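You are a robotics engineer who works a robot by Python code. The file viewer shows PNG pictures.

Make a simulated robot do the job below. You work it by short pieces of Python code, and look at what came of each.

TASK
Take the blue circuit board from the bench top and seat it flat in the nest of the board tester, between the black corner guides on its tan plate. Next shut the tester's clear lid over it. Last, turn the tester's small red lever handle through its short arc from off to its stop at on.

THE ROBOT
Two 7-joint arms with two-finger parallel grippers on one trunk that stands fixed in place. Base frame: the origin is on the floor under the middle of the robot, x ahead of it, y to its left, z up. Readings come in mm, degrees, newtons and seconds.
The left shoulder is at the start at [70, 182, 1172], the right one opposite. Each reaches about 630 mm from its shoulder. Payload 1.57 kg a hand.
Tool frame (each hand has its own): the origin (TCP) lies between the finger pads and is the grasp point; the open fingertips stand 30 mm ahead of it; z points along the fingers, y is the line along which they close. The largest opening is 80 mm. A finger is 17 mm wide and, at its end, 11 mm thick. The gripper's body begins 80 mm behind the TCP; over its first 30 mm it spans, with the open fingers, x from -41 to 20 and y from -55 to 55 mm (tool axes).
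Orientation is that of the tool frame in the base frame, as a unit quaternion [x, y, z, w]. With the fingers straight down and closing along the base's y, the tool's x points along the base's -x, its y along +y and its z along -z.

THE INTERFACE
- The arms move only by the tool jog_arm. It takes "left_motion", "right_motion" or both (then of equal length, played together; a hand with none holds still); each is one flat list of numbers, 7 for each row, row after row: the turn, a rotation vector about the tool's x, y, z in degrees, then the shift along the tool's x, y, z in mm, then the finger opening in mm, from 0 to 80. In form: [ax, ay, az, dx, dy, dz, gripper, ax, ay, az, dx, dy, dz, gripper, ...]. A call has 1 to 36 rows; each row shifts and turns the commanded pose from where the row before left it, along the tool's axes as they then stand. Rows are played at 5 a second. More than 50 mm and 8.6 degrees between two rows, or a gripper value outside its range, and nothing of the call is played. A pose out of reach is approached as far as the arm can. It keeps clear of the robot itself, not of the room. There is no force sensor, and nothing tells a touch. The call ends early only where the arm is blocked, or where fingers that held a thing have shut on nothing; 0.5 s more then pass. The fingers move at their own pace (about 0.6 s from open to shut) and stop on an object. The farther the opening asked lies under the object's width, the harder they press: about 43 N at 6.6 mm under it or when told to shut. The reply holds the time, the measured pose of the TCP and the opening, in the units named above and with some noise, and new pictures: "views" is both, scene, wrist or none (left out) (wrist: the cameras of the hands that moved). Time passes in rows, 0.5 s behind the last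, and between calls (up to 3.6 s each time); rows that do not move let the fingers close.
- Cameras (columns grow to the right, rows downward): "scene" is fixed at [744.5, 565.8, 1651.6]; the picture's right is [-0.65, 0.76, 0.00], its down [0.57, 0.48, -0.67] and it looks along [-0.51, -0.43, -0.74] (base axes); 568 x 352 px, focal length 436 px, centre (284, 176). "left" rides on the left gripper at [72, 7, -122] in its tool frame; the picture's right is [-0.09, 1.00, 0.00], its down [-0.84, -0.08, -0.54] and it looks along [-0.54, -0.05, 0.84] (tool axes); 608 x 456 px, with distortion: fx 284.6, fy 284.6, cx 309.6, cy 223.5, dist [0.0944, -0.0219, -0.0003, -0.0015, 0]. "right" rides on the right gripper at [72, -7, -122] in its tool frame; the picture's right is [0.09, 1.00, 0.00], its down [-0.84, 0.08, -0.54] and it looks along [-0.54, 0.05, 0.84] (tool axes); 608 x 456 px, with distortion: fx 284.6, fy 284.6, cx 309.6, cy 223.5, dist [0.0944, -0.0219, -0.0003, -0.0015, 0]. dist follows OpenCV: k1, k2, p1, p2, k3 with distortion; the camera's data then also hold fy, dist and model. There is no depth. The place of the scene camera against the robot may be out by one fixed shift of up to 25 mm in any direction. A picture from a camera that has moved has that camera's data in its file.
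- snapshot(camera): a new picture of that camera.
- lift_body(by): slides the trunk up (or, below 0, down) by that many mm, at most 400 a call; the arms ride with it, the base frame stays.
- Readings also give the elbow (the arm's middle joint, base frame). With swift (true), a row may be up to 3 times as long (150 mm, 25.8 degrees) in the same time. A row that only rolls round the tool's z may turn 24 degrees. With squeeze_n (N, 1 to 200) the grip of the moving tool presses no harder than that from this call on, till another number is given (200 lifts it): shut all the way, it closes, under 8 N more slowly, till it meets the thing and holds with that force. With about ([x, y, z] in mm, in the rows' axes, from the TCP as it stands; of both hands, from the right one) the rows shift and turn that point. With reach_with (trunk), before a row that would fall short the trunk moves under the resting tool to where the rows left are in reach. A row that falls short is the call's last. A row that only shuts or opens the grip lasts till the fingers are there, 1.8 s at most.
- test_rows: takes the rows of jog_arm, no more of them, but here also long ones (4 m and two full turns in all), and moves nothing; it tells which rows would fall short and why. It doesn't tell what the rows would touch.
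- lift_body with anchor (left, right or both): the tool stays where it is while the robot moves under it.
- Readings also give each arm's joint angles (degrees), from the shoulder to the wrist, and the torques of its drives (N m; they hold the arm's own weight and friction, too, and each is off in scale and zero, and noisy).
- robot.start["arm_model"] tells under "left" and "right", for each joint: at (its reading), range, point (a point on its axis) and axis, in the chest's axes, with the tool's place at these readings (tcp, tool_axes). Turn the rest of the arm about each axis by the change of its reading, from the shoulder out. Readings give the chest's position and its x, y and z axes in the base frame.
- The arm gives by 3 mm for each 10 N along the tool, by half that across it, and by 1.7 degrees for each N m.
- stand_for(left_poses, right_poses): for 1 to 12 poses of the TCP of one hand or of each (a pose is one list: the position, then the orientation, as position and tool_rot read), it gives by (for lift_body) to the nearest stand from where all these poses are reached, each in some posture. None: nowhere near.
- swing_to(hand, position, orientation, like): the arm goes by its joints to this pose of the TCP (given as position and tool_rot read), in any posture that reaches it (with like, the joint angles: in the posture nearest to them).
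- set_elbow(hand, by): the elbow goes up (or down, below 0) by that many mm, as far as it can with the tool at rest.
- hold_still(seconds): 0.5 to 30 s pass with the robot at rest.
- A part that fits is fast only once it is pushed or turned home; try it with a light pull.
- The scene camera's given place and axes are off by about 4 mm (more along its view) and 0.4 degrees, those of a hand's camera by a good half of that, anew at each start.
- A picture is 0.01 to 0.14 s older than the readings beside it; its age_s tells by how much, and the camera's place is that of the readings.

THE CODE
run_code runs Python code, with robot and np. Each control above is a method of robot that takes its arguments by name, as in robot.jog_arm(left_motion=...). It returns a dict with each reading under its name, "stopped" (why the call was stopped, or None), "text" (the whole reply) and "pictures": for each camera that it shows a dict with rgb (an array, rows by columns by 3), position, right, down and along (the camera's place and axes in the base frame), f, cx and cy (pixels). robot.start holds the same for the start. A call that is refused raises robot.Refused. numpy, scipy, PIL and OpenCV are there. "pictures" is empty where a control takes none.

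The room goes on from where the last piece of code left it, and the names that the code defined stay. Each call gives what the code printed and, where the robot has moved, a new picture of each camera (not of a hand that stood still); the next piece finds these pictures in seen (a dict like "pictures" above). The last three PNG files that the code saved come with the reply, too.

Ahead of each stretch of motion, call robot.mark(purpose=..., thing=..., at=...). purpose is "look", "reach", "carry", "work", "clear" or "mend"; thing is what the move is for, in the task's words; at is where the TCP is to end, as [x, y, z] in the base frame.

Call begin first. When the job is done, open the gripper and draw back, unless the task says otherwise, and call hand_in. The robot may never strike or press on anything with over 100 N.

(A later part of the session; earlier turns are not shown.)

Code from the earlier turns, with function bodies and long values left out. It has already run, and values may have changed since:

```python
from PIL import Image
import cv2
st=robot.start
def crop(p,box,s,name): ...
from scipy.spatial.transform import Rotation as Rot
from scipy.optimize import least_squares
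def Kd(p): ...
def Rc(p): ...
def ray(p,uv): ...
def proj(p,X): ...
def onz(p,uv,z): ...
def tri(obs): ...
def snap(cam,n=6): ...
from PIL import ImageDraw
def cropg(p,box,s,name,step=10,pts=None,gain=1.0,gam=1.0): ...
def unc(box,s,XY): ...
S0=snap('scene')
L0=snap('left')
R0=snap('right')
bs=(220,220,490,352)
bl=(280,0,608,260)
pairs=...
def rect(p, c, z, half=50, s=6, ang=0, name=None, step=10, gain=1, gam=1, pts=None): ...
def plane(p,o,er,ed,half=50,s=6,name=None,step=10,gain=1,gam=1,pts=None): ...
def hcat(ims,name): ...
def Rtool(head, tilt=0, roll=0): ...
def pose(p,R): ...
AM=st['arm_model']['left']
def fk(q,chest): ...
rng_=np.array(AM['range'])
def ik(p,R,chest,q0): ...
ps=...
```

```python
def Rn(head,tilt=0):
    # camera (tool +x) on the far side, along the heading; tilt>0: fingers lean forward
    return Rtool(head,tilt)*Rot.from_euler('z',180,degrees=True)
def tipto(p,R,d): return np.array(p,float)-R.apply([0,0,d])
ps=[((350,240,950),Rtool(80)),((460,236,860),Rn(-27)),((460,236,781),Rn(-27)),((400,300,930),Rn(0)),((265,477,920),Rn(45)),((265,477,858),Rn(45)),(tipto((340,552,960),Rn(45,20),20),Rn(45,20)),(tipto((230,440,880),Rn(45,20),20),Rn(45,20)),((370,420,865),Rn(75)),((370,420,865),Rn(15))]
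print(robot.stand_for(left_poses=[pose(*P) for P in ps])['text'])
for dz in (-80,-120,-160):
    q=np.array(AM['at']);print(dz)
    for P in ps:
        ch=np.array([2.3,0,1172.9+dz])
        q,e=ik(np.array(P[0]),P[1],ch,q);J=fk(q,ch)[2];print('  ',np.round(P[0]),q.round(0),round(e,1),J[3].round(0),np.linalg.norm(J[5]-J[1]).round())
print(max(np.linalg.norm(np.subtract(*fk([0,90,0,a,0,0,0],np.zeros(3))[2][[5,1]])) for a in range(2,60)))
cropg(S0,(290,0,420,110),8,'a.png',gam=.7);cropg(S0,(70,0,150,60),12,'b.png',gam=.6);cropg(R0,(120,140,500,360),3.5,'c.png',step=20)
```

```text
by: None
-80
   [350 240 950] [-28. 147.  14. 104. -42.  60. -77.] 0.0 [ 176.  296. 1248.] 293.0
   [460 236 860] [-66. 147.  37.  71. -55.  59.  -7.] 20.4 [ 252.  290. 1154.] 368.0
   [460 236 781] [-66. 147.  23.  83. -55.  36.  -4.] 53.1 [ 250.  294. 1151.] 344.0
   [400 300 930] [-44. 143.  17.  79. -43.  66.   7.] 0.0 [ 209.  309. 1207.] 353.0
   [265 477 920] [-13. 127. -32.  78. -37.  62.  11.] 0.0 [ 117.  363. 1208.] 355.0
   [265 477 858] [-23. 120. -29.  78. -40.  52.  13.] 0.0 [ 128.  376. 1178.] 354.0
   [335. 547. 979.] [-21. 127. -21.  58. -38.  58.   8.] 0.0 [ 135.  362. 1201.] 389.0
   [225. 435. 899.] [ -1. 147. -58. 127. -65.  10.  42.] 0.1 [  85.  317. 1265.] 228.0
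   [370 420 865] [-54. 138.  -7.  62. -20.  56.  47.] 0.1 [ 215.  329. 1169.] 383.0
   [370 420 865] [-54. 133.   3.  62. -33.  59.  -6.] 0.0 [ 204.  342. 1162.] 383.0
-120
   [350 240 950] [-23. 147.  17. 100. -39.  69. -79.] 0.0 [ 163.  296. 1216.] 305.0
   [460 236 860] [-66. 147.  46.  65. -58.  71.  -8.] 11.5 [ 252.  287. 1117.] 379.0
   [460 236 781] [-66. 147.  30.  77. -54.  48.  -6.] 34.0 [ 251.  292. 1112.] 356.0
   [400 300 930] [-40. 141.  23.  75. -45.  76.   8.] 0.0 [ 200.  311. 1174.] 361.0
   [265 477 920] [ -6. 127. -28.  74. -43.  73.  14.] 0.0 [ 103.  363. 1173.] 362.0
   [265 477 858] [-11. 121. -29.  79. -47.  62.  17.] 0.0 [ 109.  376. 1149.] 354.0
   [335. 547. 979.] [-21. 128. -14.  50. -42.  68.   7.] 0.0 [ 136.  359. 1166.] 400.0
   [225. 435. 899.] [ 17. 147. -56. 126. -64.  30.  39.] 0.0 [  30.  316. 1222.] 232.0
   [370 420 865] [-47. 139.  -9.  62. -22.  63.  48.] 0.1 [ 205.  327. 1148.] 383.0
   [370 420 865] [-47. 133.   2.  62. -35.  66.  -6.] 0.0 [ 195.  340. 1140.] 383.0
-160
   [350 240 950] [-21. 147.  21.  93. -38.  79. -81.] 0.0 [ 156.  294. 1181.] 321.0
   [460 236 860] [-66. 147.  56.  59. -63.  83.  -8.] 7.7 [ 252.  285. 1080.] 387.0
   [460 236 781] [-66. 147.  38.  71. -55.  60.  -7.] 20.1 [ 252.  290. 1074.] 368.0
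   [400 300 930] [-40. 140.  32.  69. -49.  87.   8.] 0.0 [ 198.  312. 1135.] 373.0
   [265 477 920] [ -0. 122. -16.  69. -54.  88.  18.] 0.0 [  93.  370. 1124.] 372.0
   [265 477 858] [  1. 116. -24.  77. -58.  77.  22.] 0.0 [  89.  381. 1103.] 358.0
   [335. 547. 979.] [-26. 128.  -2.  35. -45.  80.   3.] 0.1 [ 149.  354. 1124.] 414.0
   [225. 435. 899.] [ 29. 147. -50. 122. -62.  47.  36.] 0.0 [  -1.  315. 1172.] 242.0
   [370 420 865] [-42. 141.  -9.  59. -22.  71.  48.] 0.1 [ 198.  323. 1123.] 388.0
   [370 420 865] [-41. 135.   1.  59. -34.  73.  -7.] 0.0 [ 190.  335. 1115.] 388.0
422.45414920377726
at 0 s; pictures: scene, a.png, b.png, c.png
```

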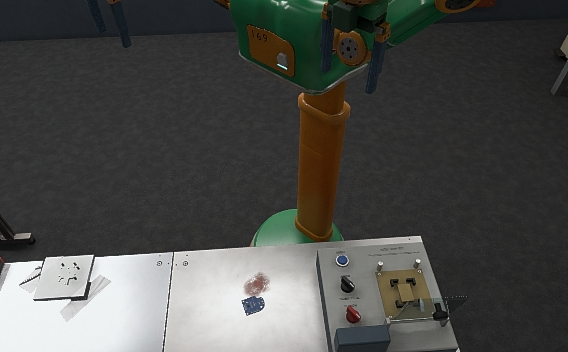

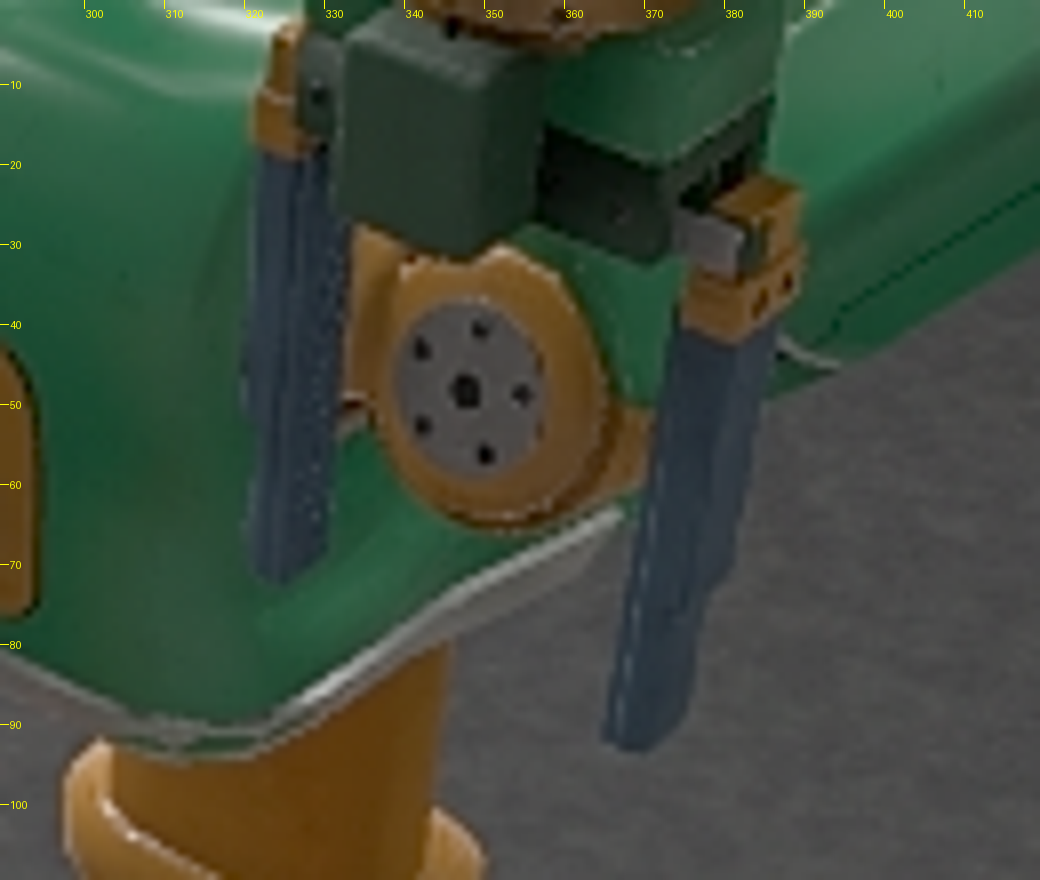

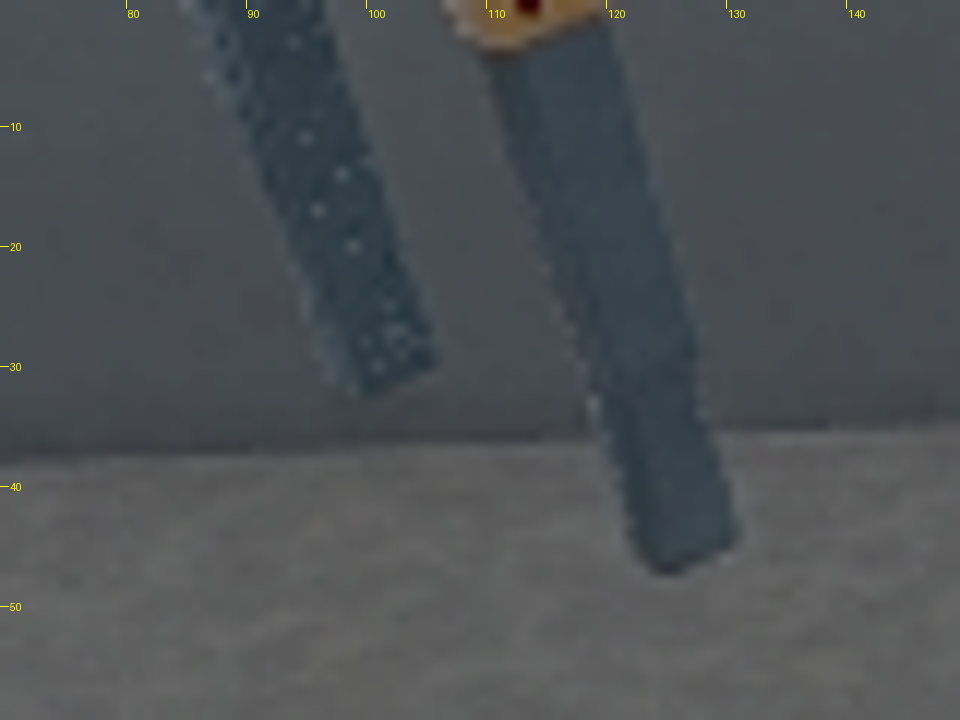

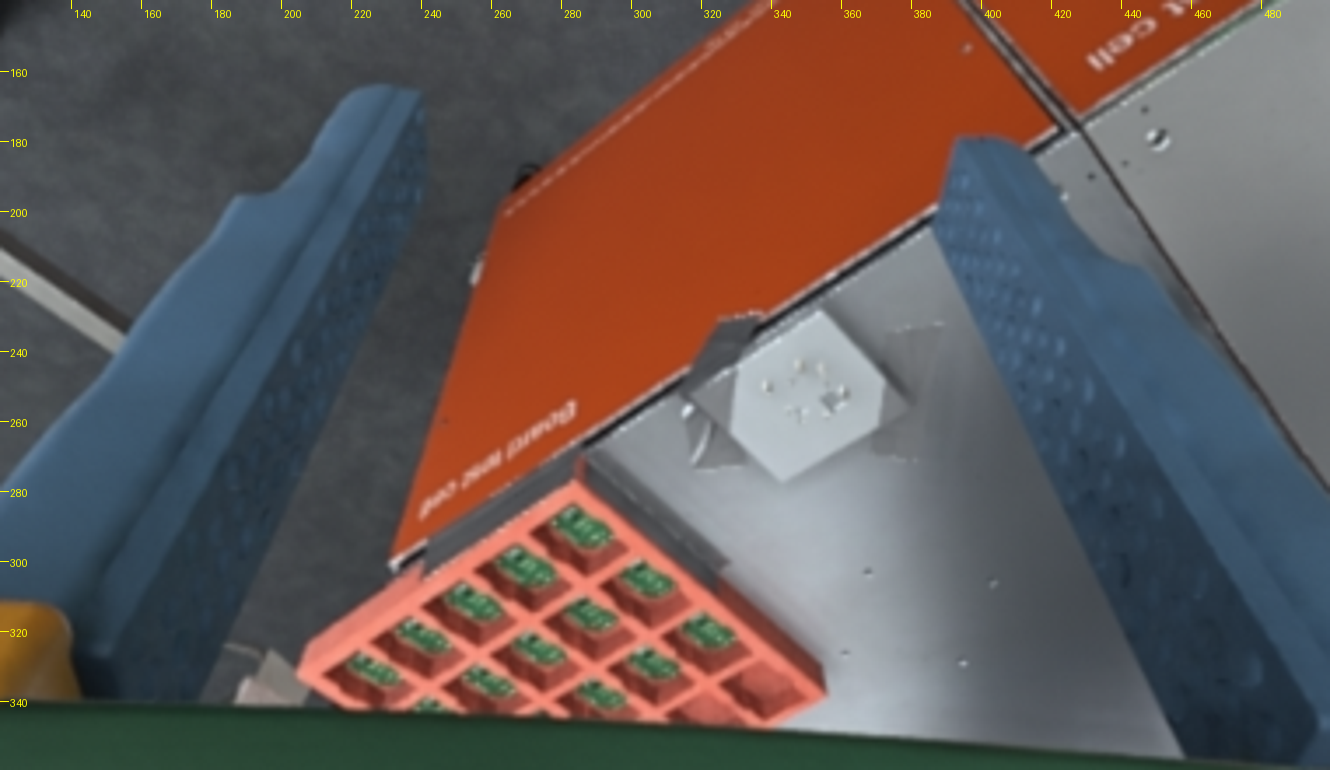

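```python
mid=rng_.mean(1);hw=(rng_[:,1]-rng_[:,0])/2
def ikm(p,R,chest,q0):
    def f(q):
        P,M,_=fk(q,chest)
        return np.r_[P-p,200*Rot.from_matrix(M@R.as_matrix().T).as_rotvec(),0.6*((q-mid)/hw)**4,0.002*(q-q0)]
    s=least_squares(f,np.clip(q0,rng_[:,0]+.1,rng_[:,1]-.1),bounds=(rng_[:,0],rng_[:,1]))
    return s.x,np.linalg.norm(s.fun[:6])
for dz,q0 in ((-120,[100,30,-100,50,-90,80,0]),(-160,[100,30,-100,50,-90,80,0]),(-200,[100,30,-100,50,-90,80,0]),(-240,AM['at'])):
    q=np.array(q0,float);print(dz)
    for P in ps:
        ch=np.array([2.3,0,1172.9+dz])
        q,e=ikm(np.array(P[0]),P[1],ch,q);J=fk(q,ch)[2];print('  ',np.round(P[0]),q.round(0),round(e,1),J[3].round(0),np.linalg.norm(J[5]-J[1]).round())
for t in (15,20,25,30,35,40):
    print(t,robot.stand_for(left_poses=[pose(tipto((340,552,960),Rn(45,t),20),Rn(45,t))])['text'],robot.stand_for(left_poses=[pose(tipto((460,236,751),Rn(-27,t-15),30),Rn(-27,t-15))])['text'])
bs2=(320,240,480,352);bl2=(410,40,590,220)
prs={k:(unc(bs,5,a),unc(bl,4,b)) for k,(a,b) in pairs.items() if k not in('knob','redtip')}
prs.update({k:(unc(bs2,8,a),unc(bl2,7,b)) for k,(a,b) in {'postL':((785,165),(283,168)),'hingeR':((545,650),(245,858)),'hingeL':((1010,630),(672,497)),'knob':((963,608),(840,985))}.items()})
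def shifted(p,d): q=dict(p);q['position']=p['position']+d;return q
def f(d):
    S=shifted(S0,d);r=[]
    for k,(a,b) in prs.items():
        ob=[(S,a),(L0,b)]+([(R0,np.array([555.5,173.5]))] if k=='board' else [])
        X,_=tri(ob)
        for p,uv in ob:r+=list(proj(p,X)-uv)
    return np.r_[r,d/15]
s=least_squares(f,np.zeros(3));print(s.x);S0s=shifted(S0,s.x)
for k,(a,b) in prs.items():print(k,*tri([(S0s,a),(L0,b)]))
tips=np.array([[213.3+x,251.8+y,1194.5] for x in(-8.5,8.5) for y in (-40,40)]+[[346.1+x,-253.2+y,1142.9] for x in(-8.5,8.5) for y in (-40,40)])
print(proj(S0,tips),proj(S0s,tips))
```

```text
-120
   [350 240 950] [ 125.   57. -109.  100.  -70.   98.  -59.] 0.0 [ 186.  354. 1126.] 305.0
   [460 236 860] [  98.   34. -103.   55.  -79.   87.   -7.] 0.0 [ 263.  285. 1076.] 394.0
   [460 236 781] [ 83.  32. -96.  51. -88.  79.  -8.] 0.0 [ 265.  280. 1028.] 398.0
   [400 300 930] [ 117.   54. -109.   75.  -76.   96.   19.] 0.0 [ 204.  346. 1112.] 361.0
   [265 477 920] [100.  90. -78.  74. -96. 111.  28.] 0.0 [  90.  401. 1061.] 362.0
   [265 477 858] [ 46.  96. -47.  79. -86.  90.  29.] 0.0 [  77.  401. 1068.] 354.0
   [335. 547. 979.] [ 120.   76.  -90.   50. -109.   97.   14.] 0.0 [ 136.  388. 1091.] 400.0
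   [225. 435. 899.] [ 77. 123. -71. 126. -94.  79.  50.] 0.0 [ -28.  376. 1083.] 232.0
   [370 420 865] [ 99.  68. -97.  62. -87.  92.  69.] 0.0 [ 172.  376. 1066.] 383.0
   [370 420 865] [ 100.   68. -100.   62.  -86.   92.    9.] 0.0 [ 172.  376. 1068.] 383.0
-160
   [350 240 950] [ 134.   53. -113.   93.  -64.  102.  -62.] 0.0 [ 183.  344. 1109.] 321.0
   [460 236 860] [ 105.   32. -107.   52.  -74.   91.   -9.] 0.0 [ 262.  279. 1059.] 398.0
   [460 236 781] [  91.   34. -100.   55.  -84.   83.   -7.] 0.0 [ 264.  285. 1013.] 394.0
   [400 300 930] [ 124.   49. -114.   69.  -71.  101.   16.] 0.0 [ 205.  335. 1094.] 373.0
   [265 477 920] [ 162.   83. -137.   69.  -93.  115.   26.] 0.0 [  99.  397. 1046.] 372.0
   [265 477 858] [ 98.  92. -83.  77. -94. 105.  29.] 0.0 [  84.  401. 1018.] 358.0
   [335. 547. 979.] [ 132.   66. -100.   35. -108.  100.    8.] 0.0 [ 154.  373. 1082.] 414.0
   [225. 435. 899.] [ 71. 124. -57. 122. -87.  85.  48.] 0.0 [ -25.  374. 1059.] 242.0
   [370 420 865] [ 110.   66. -103.   59.  -86.   98.   68.] 0.0 [ 175.  372. 1045.] 388.0
   [370 420 865] [ 111.   66. -106.   59.  -84.   97.    8.] 0.0 [ 175.  372. 1047.] 388.0
-200
   [350 240 950] [ 140.   48. -116.   84.  -59.  106.  -66.] 0.0 [ 181.  329. 1092.] 342.0
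   [460 236 860] [ 111.   28. -110.   45.  -70.   96.  -12.] 0.0 [ 262.  267. 1040.] 405.0
   [460 236 781] [  98.   34. -103.   55.  -79.   87.   -7.] 0.0 [263. 285. 996.] 394.0
   [400 300 930] [ 130.   43. -118.   59.  -66.  106.   11.] 0.0 [ 208.  318. 1076.] 388.0
   [265 477 920] [ 167.   73. -147.   59.  -85.  115.   23.] 0.3 [ 106.  387. 1043.] 387.0
   [265 477 858] [122.  88. -96.  72. -97. 115.  27.] 0.0 [ 96. 400. 986.] 366.0
   [335. 547. 979.] [ 135.   53.  -98.   12. -113.  100.   -4.] 6.1 [ 179.  342. 1077.] 422.0
   [225. 435. 899.] [ 134.   55. -147.    2.  -64.  115.  -15.] 115.2 [ 181.  354. 1053.] 421.0
   [370 420 865] [108.  38. -98.   2. -93. 108.  38.] 17.5 [ 248.  299. 1028.] 421.0
   [370 420 865] [ 120.   61. -111.   53.  -82.  103.    5.] 0.0 [ 181.  364. 1027.] 396.0
-240
   [350 240 950] [-29. 142.  49.  73. -48. 107. -76.] 0.0 [ 171.  302. 1087.] 365.0
   [460 236 860] [-66. 147.  80.  52. -77. 102.  -8.] 14.4 [ 250.  282. 1009.] 398.0
   [460 236 781] [-66. 147.  57.  59. -63.  83.  -8.] 7.7 [ 252.  285. 1000.] 387.0
   [400 300 930] [-44. 146.  49.  44. -56. 110.   2.] 0.0 [ 214.  288. 1061.] 407.0
   [265 477 920] [-12. 131.  -8.  46. -46. 104.   8.] 0.0 [ 122.  348. 1067.] 405.0
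   [265 477 858] [ -2. 125. -15.  65. -51.  91.  16.] 0.0 [  97.  365. 1052.] 378.0
   [335. 547. 979.] [-33. 134.  16.  12. -56.  96.  -4.] 20.2 [ 174.  334. 1052.] 422.0
   [225. 435. 899.] [ 50. 129. -29. 109. -71.  91.  41.] 0.0 [ -16.  359. 1030.] 280.0
   [370 420 865] [-42. 134.  22.  42. -49.  96.  54.] 0.0 [ 190.  333. 1038.] 408.0
   [370 420 865] [-42. 133.  24.  42. -51.  97.  -6.] 0.0 [ 190.  334. 1036.] 408.0
15 by: 0.0 by: -200.0
20 by: 0.0 by: -200.0
25 by: 0.0 by: -200.0
30 by: 0.0 by: -200.0
35 by: 0.0 by: -200.0
40 by: 0.0 by: -100.0
[-10.02  -8.73 -22.8 ]
board [460.03 235.53 749.75] [[-0.0, -0.0], [0.0, -0.0]]
bluebtn [287.09 336.51 826.4 ] [[0.1, 0.0], [-0.1, 0.1]]
plate_a [264.96 404.46 822.77] [[-0.0, -0.0], [0.0, -0.0]]
plate_b [197.78 474.33 825.76] [[0.4, -0.0], [-0.5, 0.3]]
screw_a [265.66 413.94 826.4 ] [[-0.0, -0.0], [0.0, -0.0]]
screw_b [206.34 473.37 826.19] [[-0.0, 0.0], [0.1, -0.0]]
screw_c [330.24 478.95 824.53] [[-0.3, -0.0], [0.4, -0.2]]
box_a [296.3  279.02 816.15] [[0.5, 0.2], [-0.6, 0.4]]
box_b [135.05 442.44 821.15] [[0.2, -0.0], [-0.3, 0.2]]
box_c [295.84 604.92 815.73] [[-0.1, 0.0], [0.1, -0.1]]
ped_a [264.02 454.81 830.57] [[-0.3, -0.0], [0.3, -0.2]]
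ped_b [247.05 472.61 831.28] [[0.1, 0.0], [-0.1, 0.0]]
ped_c [272.09 497.46 830.01] [[0.3, 0.0], [-0.4, 0.2]]
ped_d [290.12 479.85 829.59] [[-0.1, -0.0], [0.1, -0.1]]
lidcorner [297.33 571.76 979.01] [[-0.3, 0.0], [0.5, -0.2]]
postL [199.06 461.9  847.14] [[0.3, -0.0], [-0.5, 0.3]]
hingeR [351.63 482.22 848.29] [[-0.3, -0.0], [0.3, -0.2]]
hingeL [275.6  562.3  845.68] [[-0.1, 0.0], [0.1, -0.1]]
knob [344.45 552.07 959.65] [[-0.3, 0.0], [0.3, -0.1]]
[[329.87  78.61]
 [368.25  96.98]
 [324.05  83.03]
 [362.61 101.84]
 [106.52  36.78]
 [128.62  49.81]
 [ 99.84  39.94]
 [121.9   53.21]] [[331.55  72.08]
 [371.41  90.81]
 [325.55  76.59]
 [365.61  95.77]
 [101.67  30.43]
 [124.22  43.59]
 [ 94.75  33.62]
 [117.25  47.03]]
at 0 s; pictures: scene
```

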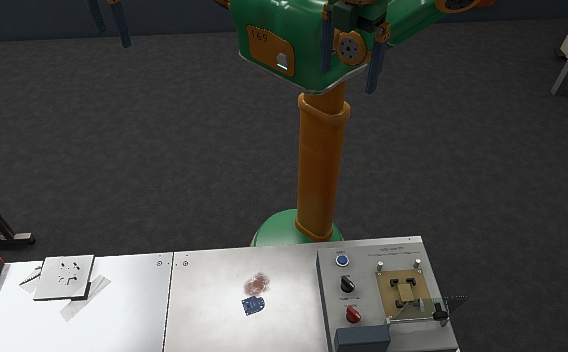

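```python
def cur(r): return np.array(r['left_position'],float),Rot.from_quat(r['left_tool_rot'])
def rows_from(p0,R0,wps):
    out=[]
    for p,R,g in wps:
        out+=list((R0.inv()*R).as_rotvec(degrees=True))+list(R0.inv().apply(np.array(p,float)-p0))+[g]
        p0,R0=np.array(p,float),R
    return [float(x) for x in out]
p0,Ra=cur(st)
print(robot.test_rows(left_motion=rows_from(p0,Ra,[((336,244,1120),Rtool(76),60),((460,236,1010),Rn(-27),60)]))['text'])
ch=np.array([2.3,0,1172.9])
q1,e=ikm(np.array([460,236,1010.]),Rn(-27),ch,np.array([100,30,-100,50,-90,80,0.]));print(q1,e)
for t in np.linspace(0,1,11):
    P,M,J=fk(np.array(AM['at'])*(1-t)+q1*t,ch);print(P.round(),M[:,2],J[3].round())
```

```text
left hand would fall short: row 2 (row 2: joint 1, 2 at its end (1 is at the shoulder); short by 16.0 mm and 7.0 degrees; another posture of the arm reaches the last pose; with reach_with the robot looks for a place from which the rows are in reach)
[ 103.01   32.52 -104.48   52.84  -76.8    90.89   -7.97] 0.0009037040171643016
[ 212.  250. 1226.] [ 0. -0. -1.] [  56.  331. 1334.]
[ 228.  287. 1215.] [ 0.11 -0.21 -0.97] [  45.  359. 1300.]
[ 246.  317. 1191.] [ 0.18 -0.38 -0.91] [  45.  381. 1261.]
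[ 269.  333. 1156.] [ 0.21 -0.51 -0.83] [  57.  395. 1224.]
[ 297.  332. 1116.] [ 0.2  -0.61 -0.77] [  81.  401. 1191.]
[ 327.  315. 1077.] [ 0.15 -0.66 -0.74] [ 113.  397. 1167.]
[ 356.  287. 1043.] [ 0.06 -0.66 -0.74] [ 149.  386. 1154.]
[ 382.  258. 1016.] [-0.02 -0.6  -0.8 ] [ 186.  367. 1154.]
[405. 236. 999.] [-0.08 -0.47 -0.88] [ 220.  343. 1164.]
[430. 228. 994.] [-0.08 -0.27 -0.96] [ 246.  314. 1185.]
[ 460.  236. 1010.] [ 0. -0. -1.] [ 262.  281. 1212.]
at 0 s; pictures: scene
```

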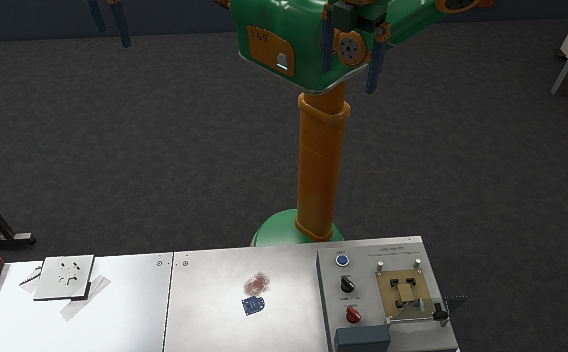

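```python
robot.mark(purpose='reach',thing='blue circuit board',at=[460,236,781])
r=robot.swing_to(hand='left',position=[460,236,990],orientation=[float(x) for x in Rn(-27).as_quat()],like=[float(x) for x in q1])
print(r['text'])
L1=snap('left');S1=snap('scene');r1=r
print({a:b for a,b in L1.items() if a!='rgb'})
rect(L1,(460,236),751,40,10,ang=-27,name='a.png')
cropg(L1,(0,0,608,456),2.2,'b.png',step=50)
```

```text
time_s: 3.4
left_position: [461.7, 237.6, 989.5]
left_tool_rot: [0.972, -0.234, -0.001, 0.0]
left_gripper_width: 80.3
left_joint angles: [99.7, 33.8, -102.2, 55.1, -79.6, 89.1, -6.7]
left_joint torques: [7.92, -0.46, 2.58, -0.43, 0.03, -0.07, 0.0]
left_elbow: [262.6, 284.6, 1203.5]
right_position: [346.1, -253.3, 1172.9]
right_tool_rot: [0.0, 1.0, 0.0, -0.001]
right_gripper_width: 79.8
right_joint angles: [137.8, 48.7, -106.2, 79.7, -62.4, 115.3, -147.2]
right_joint torques: [4.55, -1.57, 2.13, -1.4, -0.01, 0.04, -0.06]
right_elbow: [180.7, -330.5, 1288.3]
trunk travel left (down, up): [-810.0, 130.0]
chest position: [3.2, 0.1, 1172.2]
chest axes: [[1.0, 0.0, -0.003], [0.0, 1.0, 0.0001], [0.003, -0.0001, 1.0]]
{'position': array([ 522.5,  198. , 1110.2]), 'right': array([-0.53, -0.85,  0.  ]), 'down': array([-0.71,  0.45,  0.54]), 'along': array([-0.46,  0.29, -0.84]), 'f': 284.6, 'cx': 309.6, 'cy': 223.5, 'fy': 284.6, 'dist': array([ 0.09, -0.02, -0.  , -0.  ,  0.  ]), 'model': 'radial', 'age_s': 0.04}
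at 3 s; pictures: scene, left, a.png, b.png
```

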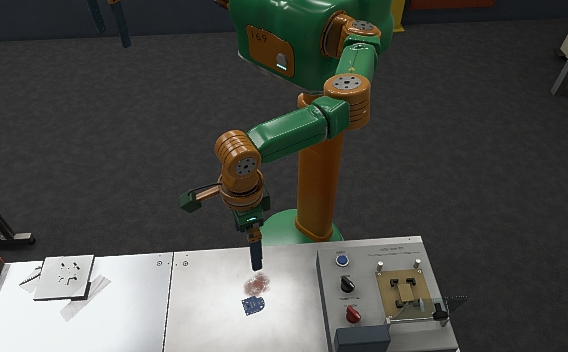

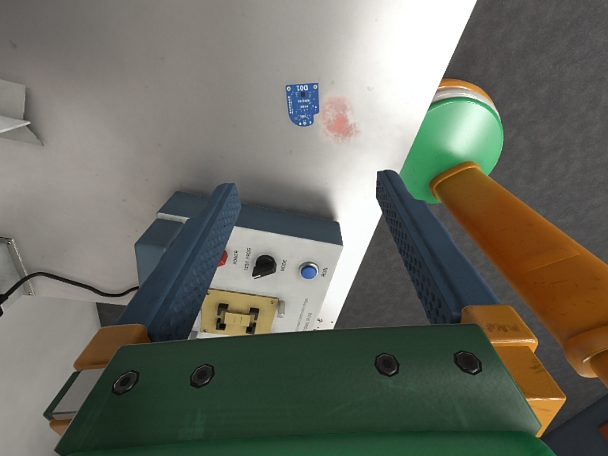

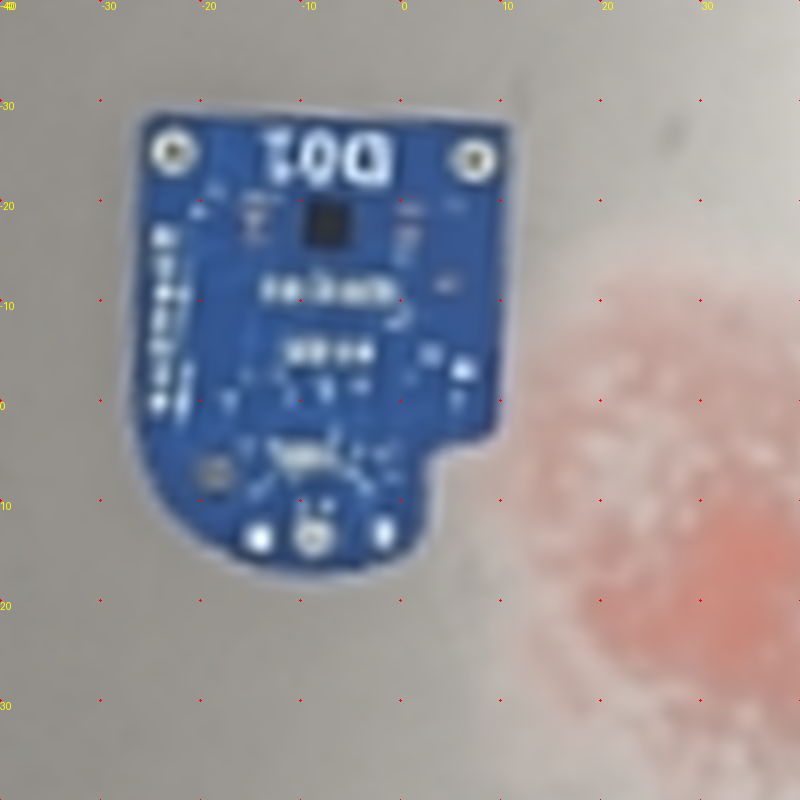

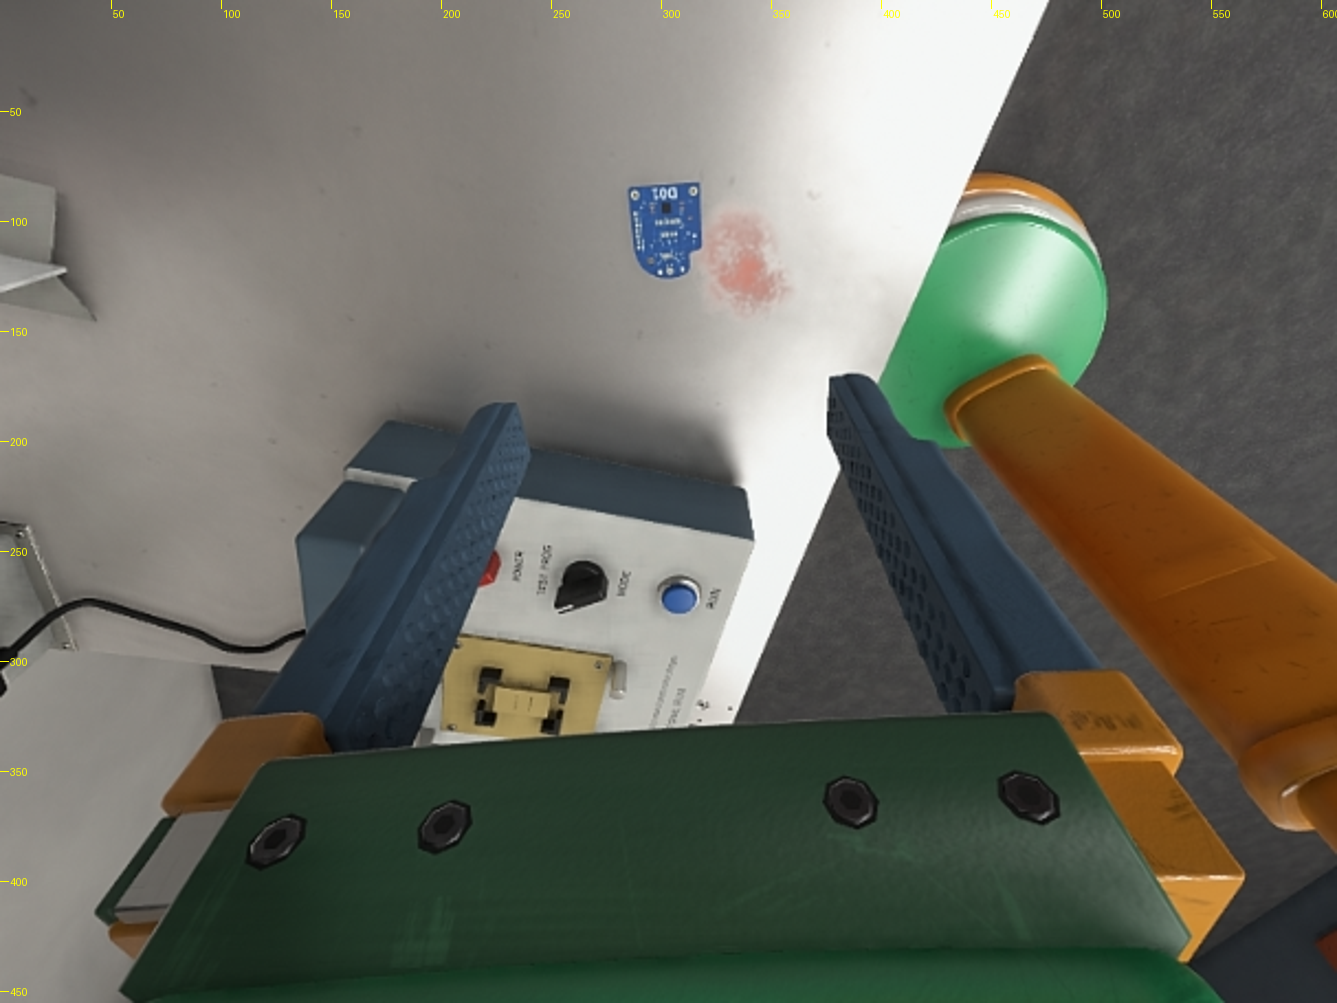

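```python
robot.mark(purpose='reach',thing='blue circuit board',at=[465,238,781])
r=robot.lift_body(by=-130);print(r['text'])
L2=snap('left');S2=snap('scene');r2=r
rect(L2,(460,236),751,40,10,ang=-27,name='a.png')
cropg(L1,(150,180,360,350),6,'b.png')
print(robot.snapshot(camera='left')['text'])
```

```text
time_s: 5.5
left_position: [460.9, 236.3, 860.6]
left_tool_rot: [0.972, -0.235, -0.001, 0.0]
left_gripper_width: 80.3
left_joint angles: [100.2, 33.6, -103.2, 54.8, -78.8, 88.7, -7.0]
left_joint torques: [7.99, -0.47, 2.08, -0.73, -0.02, -0.1, 0.0]
left_elbow: [261.9, 286.4, 1071.7]
right_position: [345.0, -254.1, 1043.4]
right_tool_rot: [0.0, 1.0, 0.0, -0.001]
right_gripper_width: 79.8
right_joint angles: [137.5, 48.5, -105.8, 79.2, -62.6, 115.6, -147.4]
right_joint torques: [4.31, -1.39, 1.92, -0.85, -0.1, -0.05, -0.03]
right_elbow: [183.2, -330.1, 1157.2]
trunk travel left (down, up): [-680.0, 260.0]
chest position: [3.0, 0.4, 1042.8]
chest axes: [[1.0, 0.0, -0.0028], [0.0, 1.0, 0.0001], [0.0028, -0.0001, 1.0]]
taken
at 6 s; pictures: scene, right, left, a.png, b.png
```

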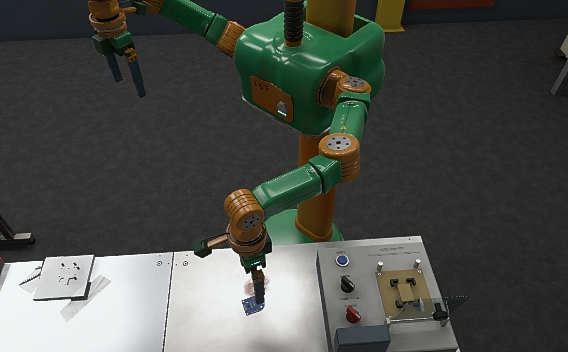

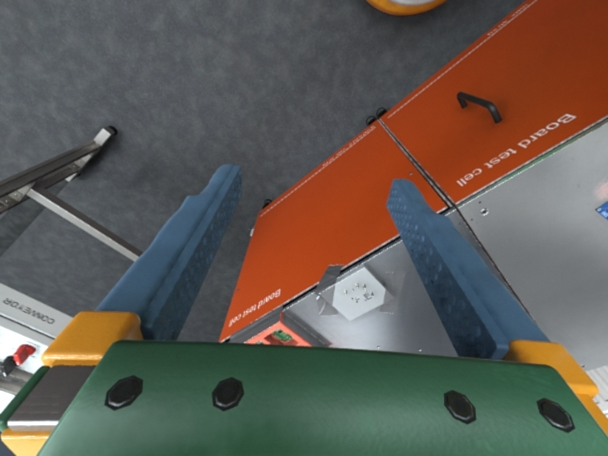

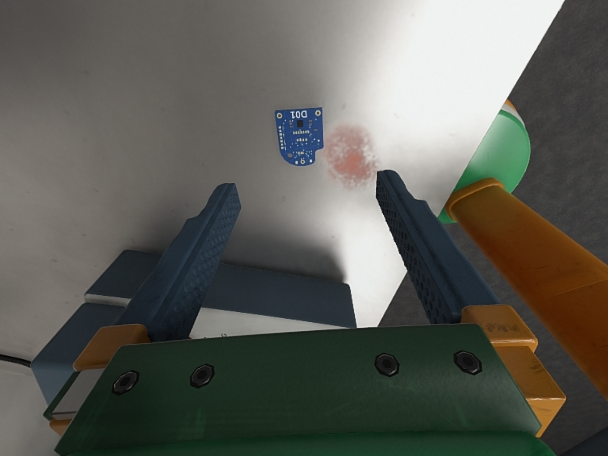

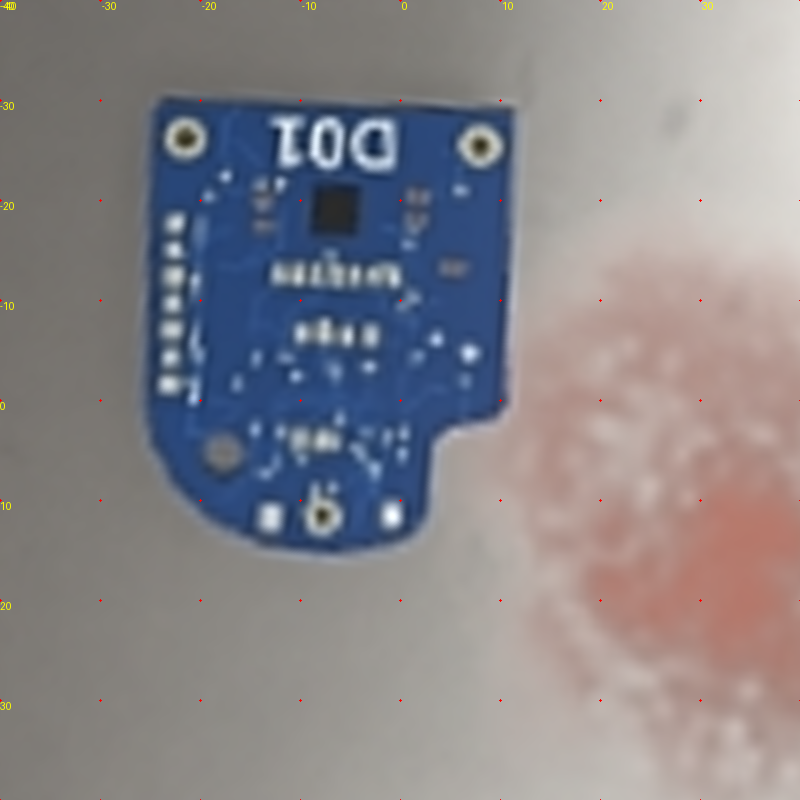

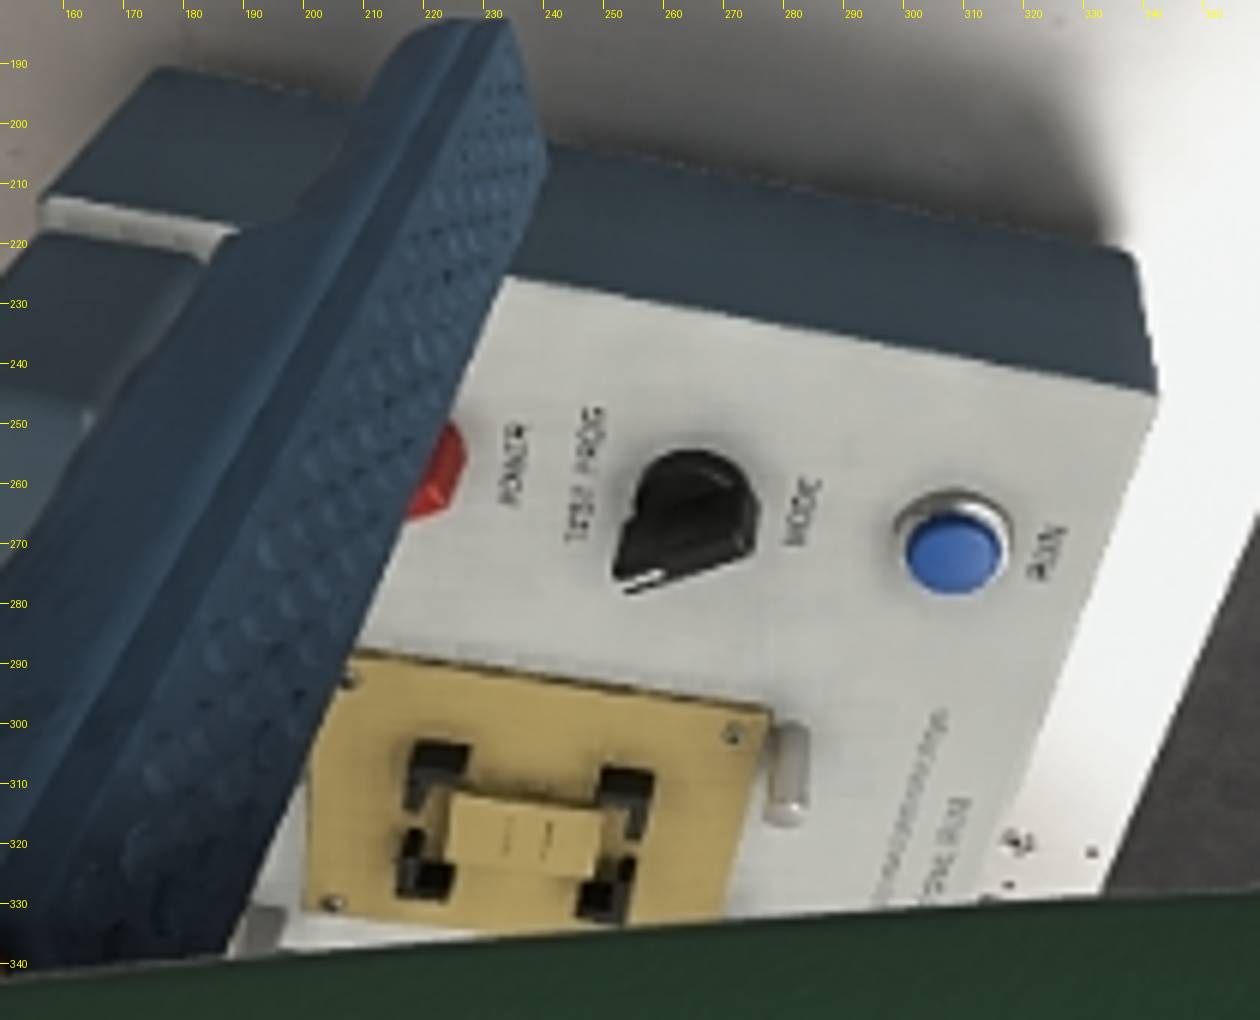

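```python
def toolpts(r,X):
    p,R=cur(r);return p+R.apply(np.array(X,float))
tp=[[x,y,30] for x in(-8.5,8.5) for y in(-40.1,40.1)]
uv=proj(L2,toolpts(r2,tp));print(uv)
cropg(L2,(205,165,265,225),12,'a1.png',pts=uv,gam=.7);cropg(L2,(355,155,415,215),12,'a2.png',pts=uv,gam=.7)
hcat([Image.open('a1.png'),Image.open('a2.png')],'a.png')
for L,rr in((L0,st),(L1,r1),(L2,r2)):
    p,R=cur(rr);print(R.inv().apply(L['position']-p),(R.inv().as_matrix()@Rc(L)).T.round(4).tolist())
hcat([rect(p,(460,236),751,36,6.5,ang=-27) for p in (S0s,L0,R0)],'b.png')
cropg(L0,(320,0,520,200),6,'c.png')
```

```text
[[244.44 207.6 ]
 [377.86 196.96]
 [237.9  181.79]
 [379.2  169.89]]
[  72.2    6.9 -120.8] [[-0.0914, 0.9958, 0.0005], [-0.8371, -0.0766, -0.5417], [-0.5394, -0.0499, 0.8406]]
[  71.93    7.65 -120.84] [[-0.091, 0.9959, -0.0007], [-0.8364, -0.0768, -0.5427], [-0.5405, -0.0488, 0.8399]]
[  73.5     7.04 -120.84] [[-0.0905, 0.9959, 0.0005], [-0.8367, -0.0758, -0.5424], [-0.5401, -0.0495, 0.8401]]
at 6 s; pictures: a.png, b.png, c.png
```

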